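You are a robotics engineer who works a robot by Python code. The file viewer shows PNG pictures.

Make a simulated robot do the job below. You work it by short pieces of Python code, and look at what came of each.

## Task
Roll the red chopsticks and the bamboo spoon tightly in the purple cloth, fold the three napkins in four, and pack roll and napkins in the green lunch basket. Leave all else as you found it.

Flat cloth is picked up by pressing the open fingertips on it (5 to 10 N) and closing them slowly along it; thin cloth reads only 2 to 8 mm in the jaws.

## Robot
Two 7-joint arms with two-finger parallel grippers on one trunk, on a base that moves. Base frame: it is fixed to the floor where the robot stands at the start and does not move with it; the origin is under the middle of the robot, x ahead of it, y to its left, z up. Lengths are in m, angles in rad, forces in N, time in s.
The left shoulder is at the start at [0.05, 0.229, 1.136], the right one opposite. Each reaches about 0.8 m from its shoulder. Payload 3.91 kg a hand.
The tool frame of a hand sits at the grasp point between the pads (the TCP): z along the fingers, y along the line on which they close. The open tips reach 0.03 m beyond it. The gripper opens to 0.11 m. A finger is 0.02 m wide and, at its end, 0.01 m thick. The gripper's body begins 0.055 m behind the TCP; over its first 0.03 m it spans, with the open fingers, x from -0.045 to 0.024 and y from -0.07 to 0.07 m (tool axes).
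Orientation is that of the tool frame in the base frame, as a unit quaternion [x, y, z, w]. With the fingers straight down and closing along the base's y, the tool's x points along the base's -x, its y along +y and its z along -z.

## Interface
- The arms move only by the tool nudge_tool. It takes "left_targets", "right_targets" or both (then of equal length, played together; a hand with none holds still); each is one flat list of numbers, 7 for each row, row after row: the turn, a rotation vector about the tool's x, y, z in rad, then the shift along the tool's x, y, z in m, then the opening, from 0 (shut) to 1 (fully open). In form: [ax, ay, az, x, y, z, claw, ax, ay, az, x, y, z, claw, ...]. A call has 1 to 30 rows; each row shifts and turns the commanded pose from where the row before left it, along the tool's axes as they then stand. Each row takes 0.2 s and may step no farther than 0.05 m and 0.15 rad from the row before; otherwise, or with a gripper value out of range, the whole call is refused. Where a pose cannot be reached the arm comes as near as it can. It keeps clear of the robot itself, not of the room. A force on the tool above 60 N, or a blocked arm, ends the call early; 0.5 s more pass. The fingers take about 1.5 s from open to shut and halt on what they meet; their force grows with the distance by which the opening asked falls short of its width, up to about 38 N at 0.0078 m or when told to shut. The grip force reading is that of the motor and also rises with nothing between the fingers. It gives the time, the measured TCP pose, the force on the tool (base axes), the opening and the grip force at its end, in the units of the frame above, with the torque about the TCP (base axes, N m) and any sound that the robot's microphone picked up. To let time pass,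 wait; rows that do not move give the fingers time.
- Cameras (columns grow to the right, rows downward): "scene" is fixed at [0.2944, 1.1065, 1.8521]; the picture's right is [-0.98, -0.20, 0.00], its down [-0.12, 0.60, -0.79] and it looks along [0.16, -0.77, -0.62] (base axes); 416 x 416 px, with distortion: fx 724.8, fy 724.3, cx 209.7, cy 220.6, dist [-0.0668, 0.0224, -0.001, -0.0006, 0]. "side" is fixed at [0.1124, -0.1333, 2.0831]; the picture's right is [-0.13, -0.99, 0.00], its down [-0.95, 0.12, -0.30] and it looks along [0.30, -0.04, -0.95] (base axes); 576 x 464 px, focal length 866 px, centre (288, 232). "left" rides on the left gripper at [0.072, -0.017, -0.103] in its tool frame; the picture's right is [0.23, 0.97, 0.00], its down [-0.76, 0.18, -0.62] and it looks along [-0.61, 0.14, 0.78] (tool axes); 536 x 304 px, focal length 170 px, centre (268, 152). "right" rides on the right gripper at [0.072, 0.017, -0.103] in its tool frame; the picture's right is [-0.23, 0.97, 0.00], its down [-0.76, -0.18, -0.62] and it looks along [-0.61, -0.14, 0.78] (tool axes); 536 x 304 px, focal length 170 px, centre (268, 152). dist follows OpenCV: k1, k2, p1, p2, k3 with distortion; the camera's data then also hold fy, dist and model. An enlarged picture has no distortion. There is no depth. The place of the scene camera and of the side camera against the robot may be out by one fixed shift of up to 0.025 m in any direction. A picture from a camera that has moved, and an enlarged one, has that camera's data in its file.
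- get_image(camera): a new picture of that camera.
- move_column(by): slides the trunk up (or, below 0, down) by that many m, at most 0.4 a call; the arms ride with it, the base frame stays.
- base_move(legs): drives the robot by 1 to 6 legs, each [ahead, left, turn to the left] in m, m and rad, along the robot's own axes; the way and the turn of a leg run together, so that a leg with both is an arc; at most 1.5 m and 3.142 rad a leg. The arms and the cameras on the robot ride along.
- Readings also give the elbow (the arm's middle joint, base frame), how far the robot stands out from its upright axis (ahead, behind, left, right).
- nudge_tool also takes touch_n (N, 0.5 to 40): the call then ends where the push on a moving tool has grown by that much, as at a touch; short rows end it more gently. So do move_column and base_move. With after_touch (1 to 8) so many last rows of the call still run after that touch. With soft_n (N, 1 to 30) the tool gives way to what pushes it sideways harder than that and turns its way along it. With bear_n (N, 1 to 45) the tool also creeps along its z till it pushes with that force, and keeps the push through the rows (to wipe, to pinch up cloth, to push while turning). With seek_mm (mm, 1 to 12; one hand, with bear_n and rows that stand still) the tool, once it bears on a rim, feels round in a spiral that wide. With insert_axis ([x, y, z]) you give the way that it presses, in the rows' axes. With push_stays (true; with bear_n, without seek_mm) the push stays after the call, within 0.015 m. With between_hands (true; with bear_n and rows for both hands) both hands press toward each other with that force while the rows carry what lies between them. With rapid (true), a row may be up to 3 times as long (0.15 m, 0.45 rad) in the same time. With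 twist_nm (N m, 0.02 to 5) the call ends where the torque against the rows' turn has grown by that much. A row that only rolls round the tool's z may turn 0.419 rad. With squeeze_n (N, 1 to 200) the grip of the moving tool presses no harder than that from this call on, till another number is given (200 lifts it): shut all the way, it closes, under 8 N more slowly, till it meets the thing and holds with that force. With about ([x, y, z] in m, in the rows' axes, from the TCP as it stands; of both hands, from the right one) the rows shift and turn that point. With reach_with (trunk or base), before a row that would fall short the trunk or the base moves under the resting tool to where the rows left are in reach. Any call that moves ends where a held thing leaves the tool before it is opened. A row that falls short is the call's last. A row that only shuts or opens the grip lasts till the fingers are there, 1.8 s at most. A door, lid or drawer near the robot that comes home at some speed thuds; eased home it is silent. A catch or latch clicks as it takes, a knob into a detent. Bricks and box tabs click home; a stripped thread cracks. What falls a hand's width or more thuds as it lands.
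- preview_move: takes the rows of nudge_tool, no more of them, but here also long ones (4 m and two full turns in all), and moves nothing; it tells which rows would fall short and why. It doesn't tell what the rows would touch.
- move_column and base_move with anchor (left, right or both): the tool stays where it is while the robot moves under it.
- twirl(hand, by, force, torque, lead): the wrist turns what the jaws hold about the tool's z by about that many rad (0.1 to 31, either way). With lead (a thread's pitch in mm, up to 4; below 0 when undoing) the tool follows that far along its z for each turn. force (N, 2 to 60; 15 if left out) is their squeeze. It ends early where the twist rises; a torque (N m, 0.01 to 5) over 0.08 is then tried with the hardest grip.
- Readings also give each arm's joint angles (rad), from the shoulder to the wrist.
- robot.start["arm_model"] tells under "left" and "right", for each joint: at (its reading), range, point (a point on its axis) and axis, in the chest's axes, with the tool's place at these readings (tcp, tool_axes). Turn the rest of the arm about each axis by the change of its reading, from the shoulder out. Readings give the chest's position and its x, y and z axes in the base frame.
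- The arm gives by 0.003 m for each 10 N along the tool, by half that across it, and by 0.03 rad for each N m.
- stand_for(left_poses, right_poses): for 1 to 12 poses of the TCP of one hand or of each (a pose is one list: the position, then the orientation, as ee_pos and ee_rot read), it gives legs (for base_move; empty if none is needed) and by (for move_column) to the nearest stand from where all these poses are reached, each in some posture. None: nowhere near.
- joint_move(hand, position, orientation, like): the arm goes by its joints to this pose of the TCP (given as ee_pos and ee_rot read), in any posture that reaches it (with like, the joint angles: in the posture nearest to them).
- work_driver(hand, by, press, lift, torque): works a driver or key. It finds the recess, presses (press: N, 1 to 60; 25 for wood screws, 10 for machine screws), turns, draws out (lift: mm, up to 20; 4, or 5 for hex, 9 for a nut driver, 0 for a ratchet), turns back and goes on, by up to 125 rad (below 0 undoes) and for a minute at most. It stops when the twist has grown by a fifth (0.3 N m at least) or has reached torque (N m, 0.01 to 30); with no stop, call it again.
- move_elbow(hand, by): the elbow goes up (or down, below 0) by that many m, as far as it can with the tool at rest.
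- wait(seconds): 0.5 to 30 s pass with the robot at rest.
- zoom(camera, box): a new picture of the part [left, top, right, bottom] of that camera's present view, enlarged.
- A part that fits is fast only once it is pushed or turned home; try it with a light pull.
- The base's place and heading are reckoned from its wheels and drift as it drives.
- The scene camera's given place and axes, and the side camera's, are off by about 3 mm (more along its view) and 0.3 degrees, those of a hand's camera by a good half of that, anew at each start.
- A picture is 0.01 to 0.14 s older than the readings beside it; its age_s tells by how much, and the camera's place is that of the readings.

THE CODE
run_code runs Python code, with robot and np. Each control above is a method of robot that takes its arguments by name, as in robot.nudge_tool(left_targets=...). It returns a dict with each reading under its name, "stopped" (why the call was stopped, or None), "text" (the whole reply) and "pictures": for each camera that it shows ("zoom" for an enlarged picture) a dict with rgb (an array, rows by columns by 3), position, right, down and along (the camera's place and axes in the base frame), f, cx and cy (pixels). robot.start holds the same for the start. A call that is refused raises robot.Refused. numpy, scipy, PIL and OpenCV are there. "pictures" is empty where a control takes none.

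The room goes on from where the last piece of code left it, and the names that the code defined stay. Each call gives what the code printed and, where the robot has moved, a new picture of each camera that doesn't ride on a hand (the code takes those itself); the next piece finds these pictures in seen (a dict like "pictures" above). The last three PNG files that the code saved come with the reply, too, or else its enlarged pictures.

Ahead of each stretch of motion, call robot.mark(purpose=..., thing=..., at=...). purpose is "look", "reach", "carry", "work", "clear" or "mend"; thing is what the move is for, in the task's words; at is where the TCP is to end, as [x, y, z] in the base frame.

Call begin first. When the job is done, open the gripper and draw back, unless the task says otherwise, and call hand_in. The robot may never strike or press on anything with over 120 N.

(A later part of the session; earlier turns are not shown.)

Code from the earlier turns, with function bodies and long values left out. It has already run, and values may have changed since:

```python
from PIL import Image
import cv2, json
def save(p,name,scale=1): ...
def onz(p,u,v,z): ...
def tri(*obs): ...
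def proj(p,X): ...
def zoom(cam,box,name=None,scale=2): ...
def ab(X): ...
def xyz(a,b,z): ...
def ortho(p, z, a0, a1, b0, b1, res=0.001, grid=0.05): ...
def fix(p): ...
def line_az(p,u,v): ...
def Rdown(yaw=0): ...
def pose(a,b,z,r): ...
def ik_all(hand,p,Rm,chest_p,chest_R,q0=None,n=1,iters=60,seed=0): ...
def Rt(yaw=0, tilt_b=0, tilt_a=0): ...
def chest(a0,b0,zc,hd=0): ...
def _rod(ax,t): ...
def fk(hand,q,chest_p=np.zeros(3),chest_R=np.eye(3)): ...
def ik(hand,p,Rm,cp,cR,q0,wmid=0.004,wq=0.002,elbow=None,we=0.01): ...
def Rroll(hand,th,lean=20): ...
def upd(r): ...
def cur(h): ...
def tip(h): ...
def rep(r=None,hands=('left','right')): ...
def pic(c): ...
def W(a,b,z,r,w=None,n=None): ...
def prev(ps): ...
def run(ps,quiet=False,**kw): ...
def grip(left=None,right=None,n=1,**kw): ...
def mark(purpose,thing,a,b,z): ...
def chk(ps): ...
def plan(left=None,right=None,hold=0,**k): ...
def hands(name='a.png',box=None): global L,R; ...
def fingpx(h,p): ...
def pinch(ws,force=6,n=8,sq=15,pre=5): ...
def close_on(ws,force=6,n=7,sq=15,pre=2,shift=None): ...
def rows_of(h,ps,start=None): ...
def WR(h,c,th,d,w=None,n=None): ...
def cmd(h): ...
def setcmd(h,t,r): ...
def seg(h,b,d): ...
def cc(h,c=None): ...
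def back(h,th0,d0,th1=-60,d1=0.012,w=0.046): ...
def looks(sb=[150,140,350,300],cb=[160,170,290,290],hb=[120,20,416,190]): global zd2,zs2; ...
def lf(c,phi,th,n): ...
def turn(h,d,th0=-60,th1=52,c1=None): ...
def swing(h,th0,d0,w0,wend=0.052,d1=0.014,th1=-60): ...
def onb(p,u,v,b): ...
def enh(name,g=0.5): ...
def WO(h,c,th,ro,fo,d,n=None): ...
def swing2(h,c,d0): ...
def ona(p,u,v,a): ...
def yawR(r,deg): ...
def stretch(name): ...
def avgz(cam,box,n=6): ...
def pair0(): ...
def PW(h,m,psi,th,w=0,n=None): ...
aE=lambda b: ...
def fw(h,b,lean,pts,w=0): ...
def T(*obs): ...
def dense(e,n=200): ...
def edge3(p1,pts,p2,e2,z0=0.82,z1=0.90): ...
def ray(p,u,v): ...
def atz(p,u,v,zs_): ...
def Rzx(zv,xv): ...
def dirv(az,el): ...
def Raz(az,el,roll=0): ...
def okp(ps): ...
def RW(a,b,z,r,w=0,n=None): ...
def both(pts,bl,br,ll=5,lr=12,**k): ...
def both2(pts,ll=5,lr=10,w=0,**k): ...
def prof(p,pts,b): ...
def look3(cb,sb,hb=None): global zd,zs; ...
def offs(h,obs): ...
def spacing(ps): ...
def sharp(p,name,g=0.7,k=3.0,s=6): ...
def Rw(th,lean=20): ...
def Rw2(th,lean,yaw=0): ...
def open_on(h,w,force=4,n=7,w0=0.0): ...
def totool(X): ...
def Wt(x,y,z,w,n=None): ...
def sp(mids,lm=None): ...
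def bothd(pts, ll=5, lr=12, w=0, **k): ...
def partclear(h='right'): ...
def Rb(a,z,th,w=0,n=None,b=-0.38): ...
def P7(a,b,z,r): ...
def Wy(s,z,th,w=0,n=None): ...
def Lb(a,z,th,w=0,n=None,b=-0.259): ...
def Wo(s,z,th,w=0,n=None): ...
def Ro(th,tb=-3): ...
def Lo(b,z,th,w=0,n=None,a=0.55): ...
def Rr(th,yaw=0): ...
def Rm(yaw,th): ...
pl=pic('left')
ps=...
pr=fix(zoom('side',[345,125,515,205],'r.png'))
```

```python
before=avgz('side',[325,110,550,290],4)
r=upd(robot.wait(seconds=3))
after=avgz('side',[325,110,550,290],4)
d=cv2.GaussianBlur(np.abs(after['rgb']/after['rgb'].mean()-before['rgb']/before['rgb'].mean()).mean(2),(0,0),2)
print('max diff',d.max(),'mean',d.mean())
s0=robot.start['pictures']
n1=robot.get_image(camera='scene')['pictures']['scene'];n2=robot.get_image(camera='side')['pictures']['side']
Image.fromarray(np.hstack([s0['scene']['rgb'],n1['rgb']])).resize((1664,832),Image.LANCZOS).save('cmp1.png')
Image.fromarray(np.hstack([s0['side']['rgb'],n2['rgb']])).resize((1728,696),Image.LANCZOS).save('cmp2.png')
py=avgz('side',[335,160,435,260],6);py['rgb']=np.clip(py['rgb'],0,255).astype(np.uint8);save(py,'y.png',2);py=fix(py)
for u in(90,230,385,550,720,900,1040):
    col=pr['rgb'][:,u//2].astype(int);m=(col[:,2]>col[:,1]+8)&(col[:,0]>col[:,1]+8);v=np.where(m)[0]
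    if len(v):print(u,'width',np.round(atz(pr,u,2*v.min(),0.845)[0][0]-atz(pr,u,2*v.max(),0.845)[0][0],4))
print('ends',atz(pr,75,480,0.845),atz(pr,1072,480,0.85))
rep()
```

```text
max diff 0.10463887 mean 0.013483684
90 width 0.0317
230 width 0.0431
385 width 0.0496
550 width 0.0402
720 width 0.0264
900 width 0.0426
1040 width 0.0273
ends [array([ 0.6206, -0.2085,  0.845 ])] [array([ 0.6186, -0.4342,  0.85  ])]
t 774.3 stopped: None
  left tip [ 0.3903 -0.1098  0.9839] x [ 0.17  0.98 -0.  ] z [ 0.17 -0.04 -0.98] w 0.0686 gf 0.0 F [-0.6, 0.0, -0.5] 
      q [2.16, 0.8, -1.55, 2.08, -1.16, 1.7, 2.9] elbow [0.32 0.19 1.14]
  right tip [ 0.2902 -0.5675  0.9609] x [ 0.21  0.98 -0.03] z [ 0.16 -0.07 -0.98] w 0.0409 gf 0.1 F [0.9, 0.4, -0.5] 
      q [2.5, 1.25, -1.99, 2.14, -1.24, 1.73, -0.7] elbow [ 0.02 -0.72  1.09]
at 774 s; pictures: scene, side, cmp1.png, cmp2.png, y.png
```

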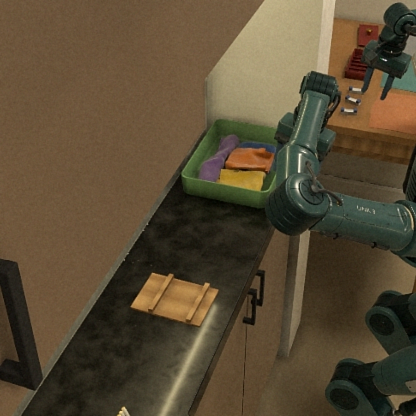

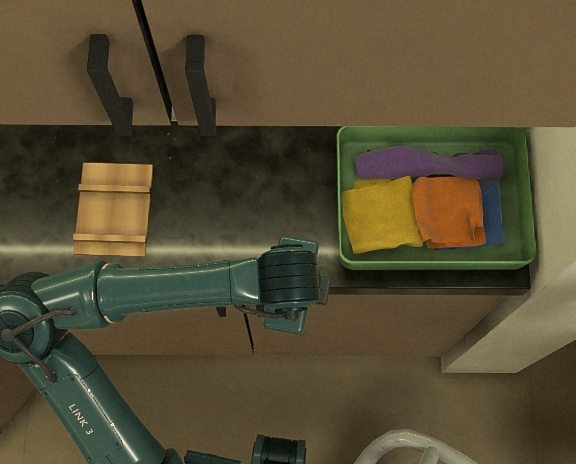

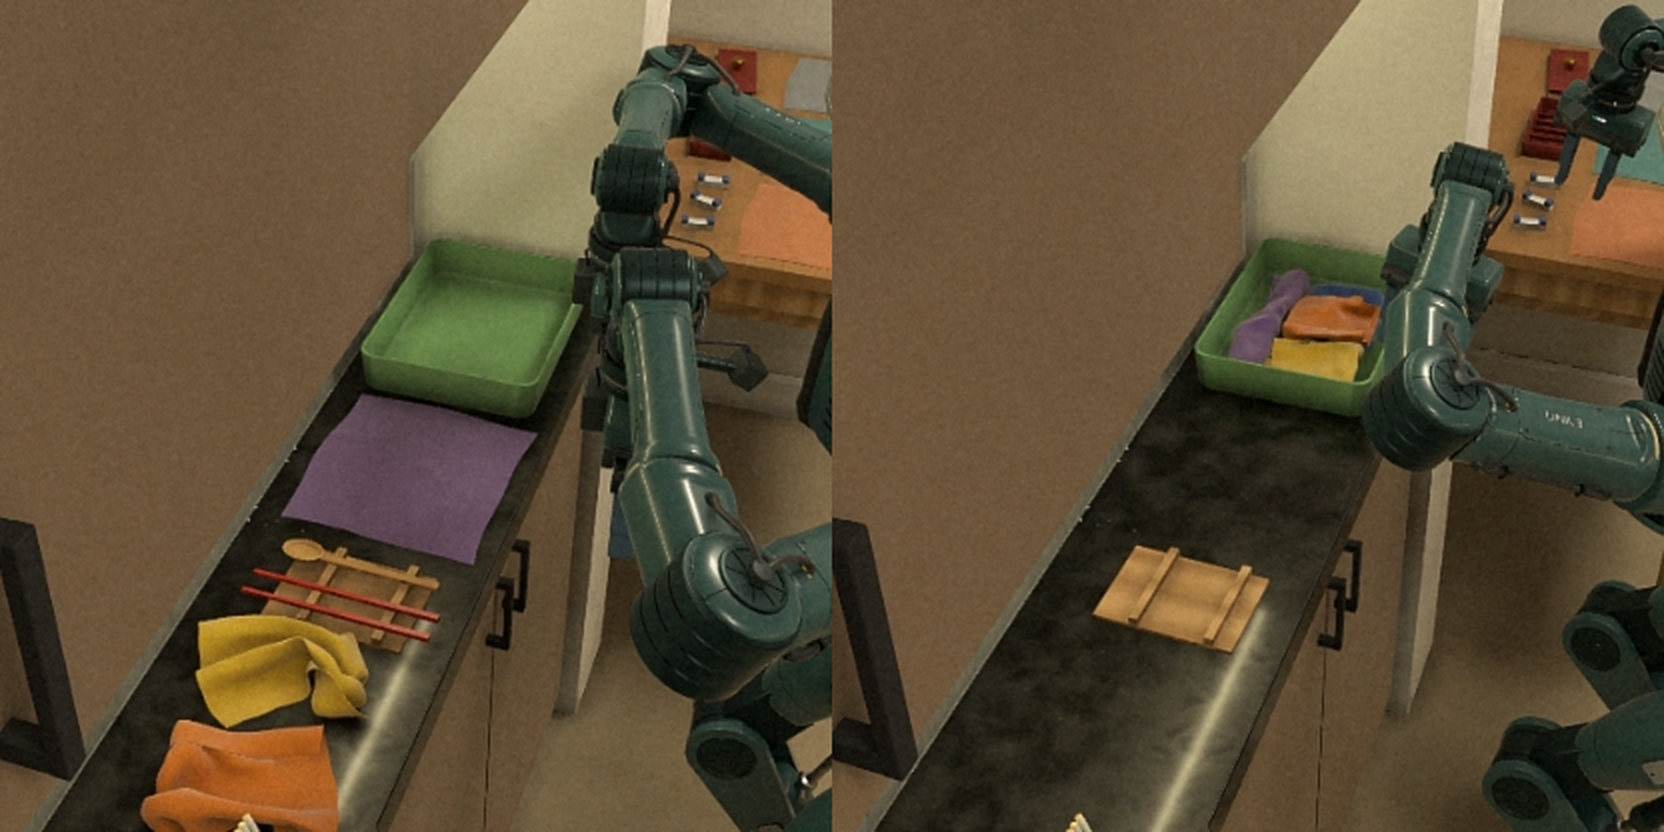

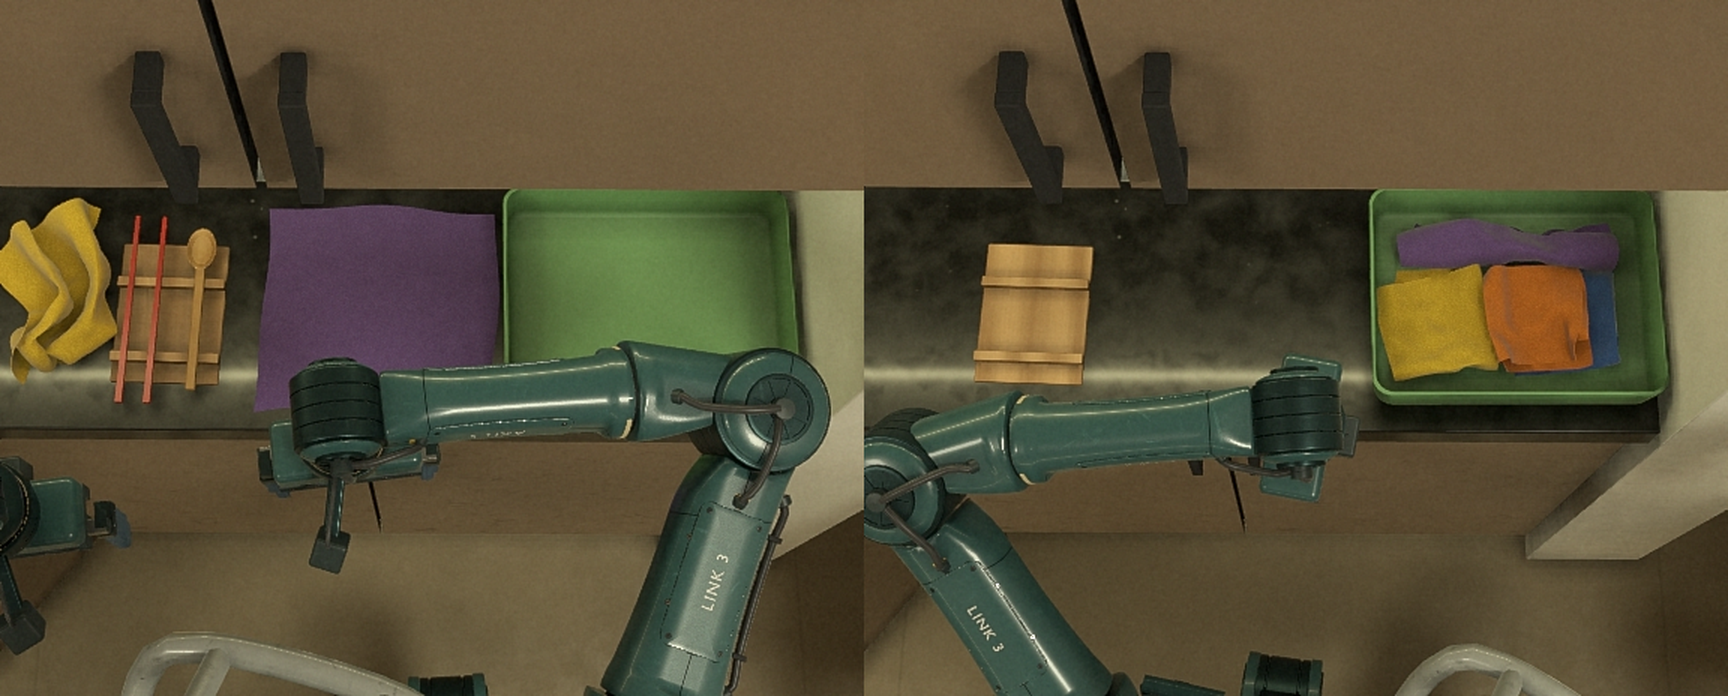

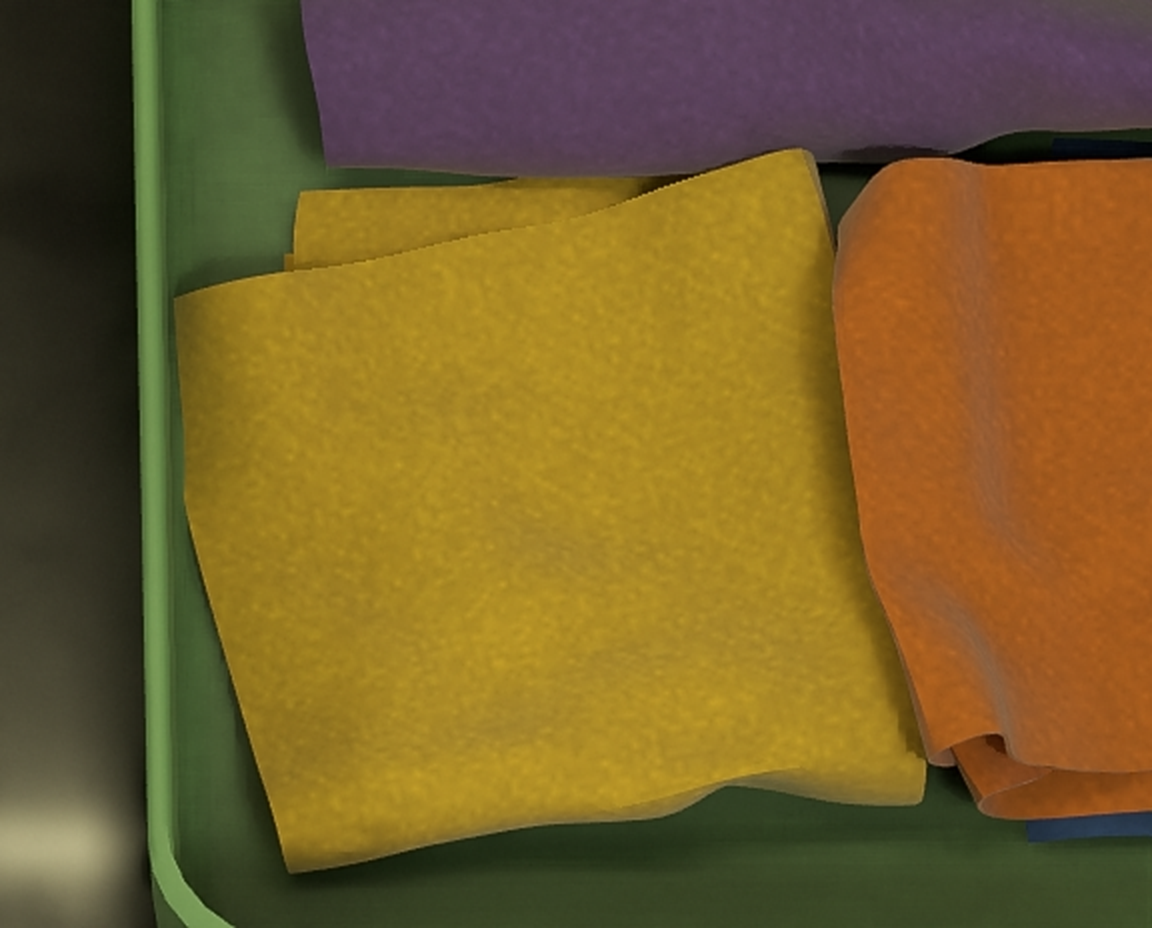

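Request:
hand_in()

```text
Handed in.
```

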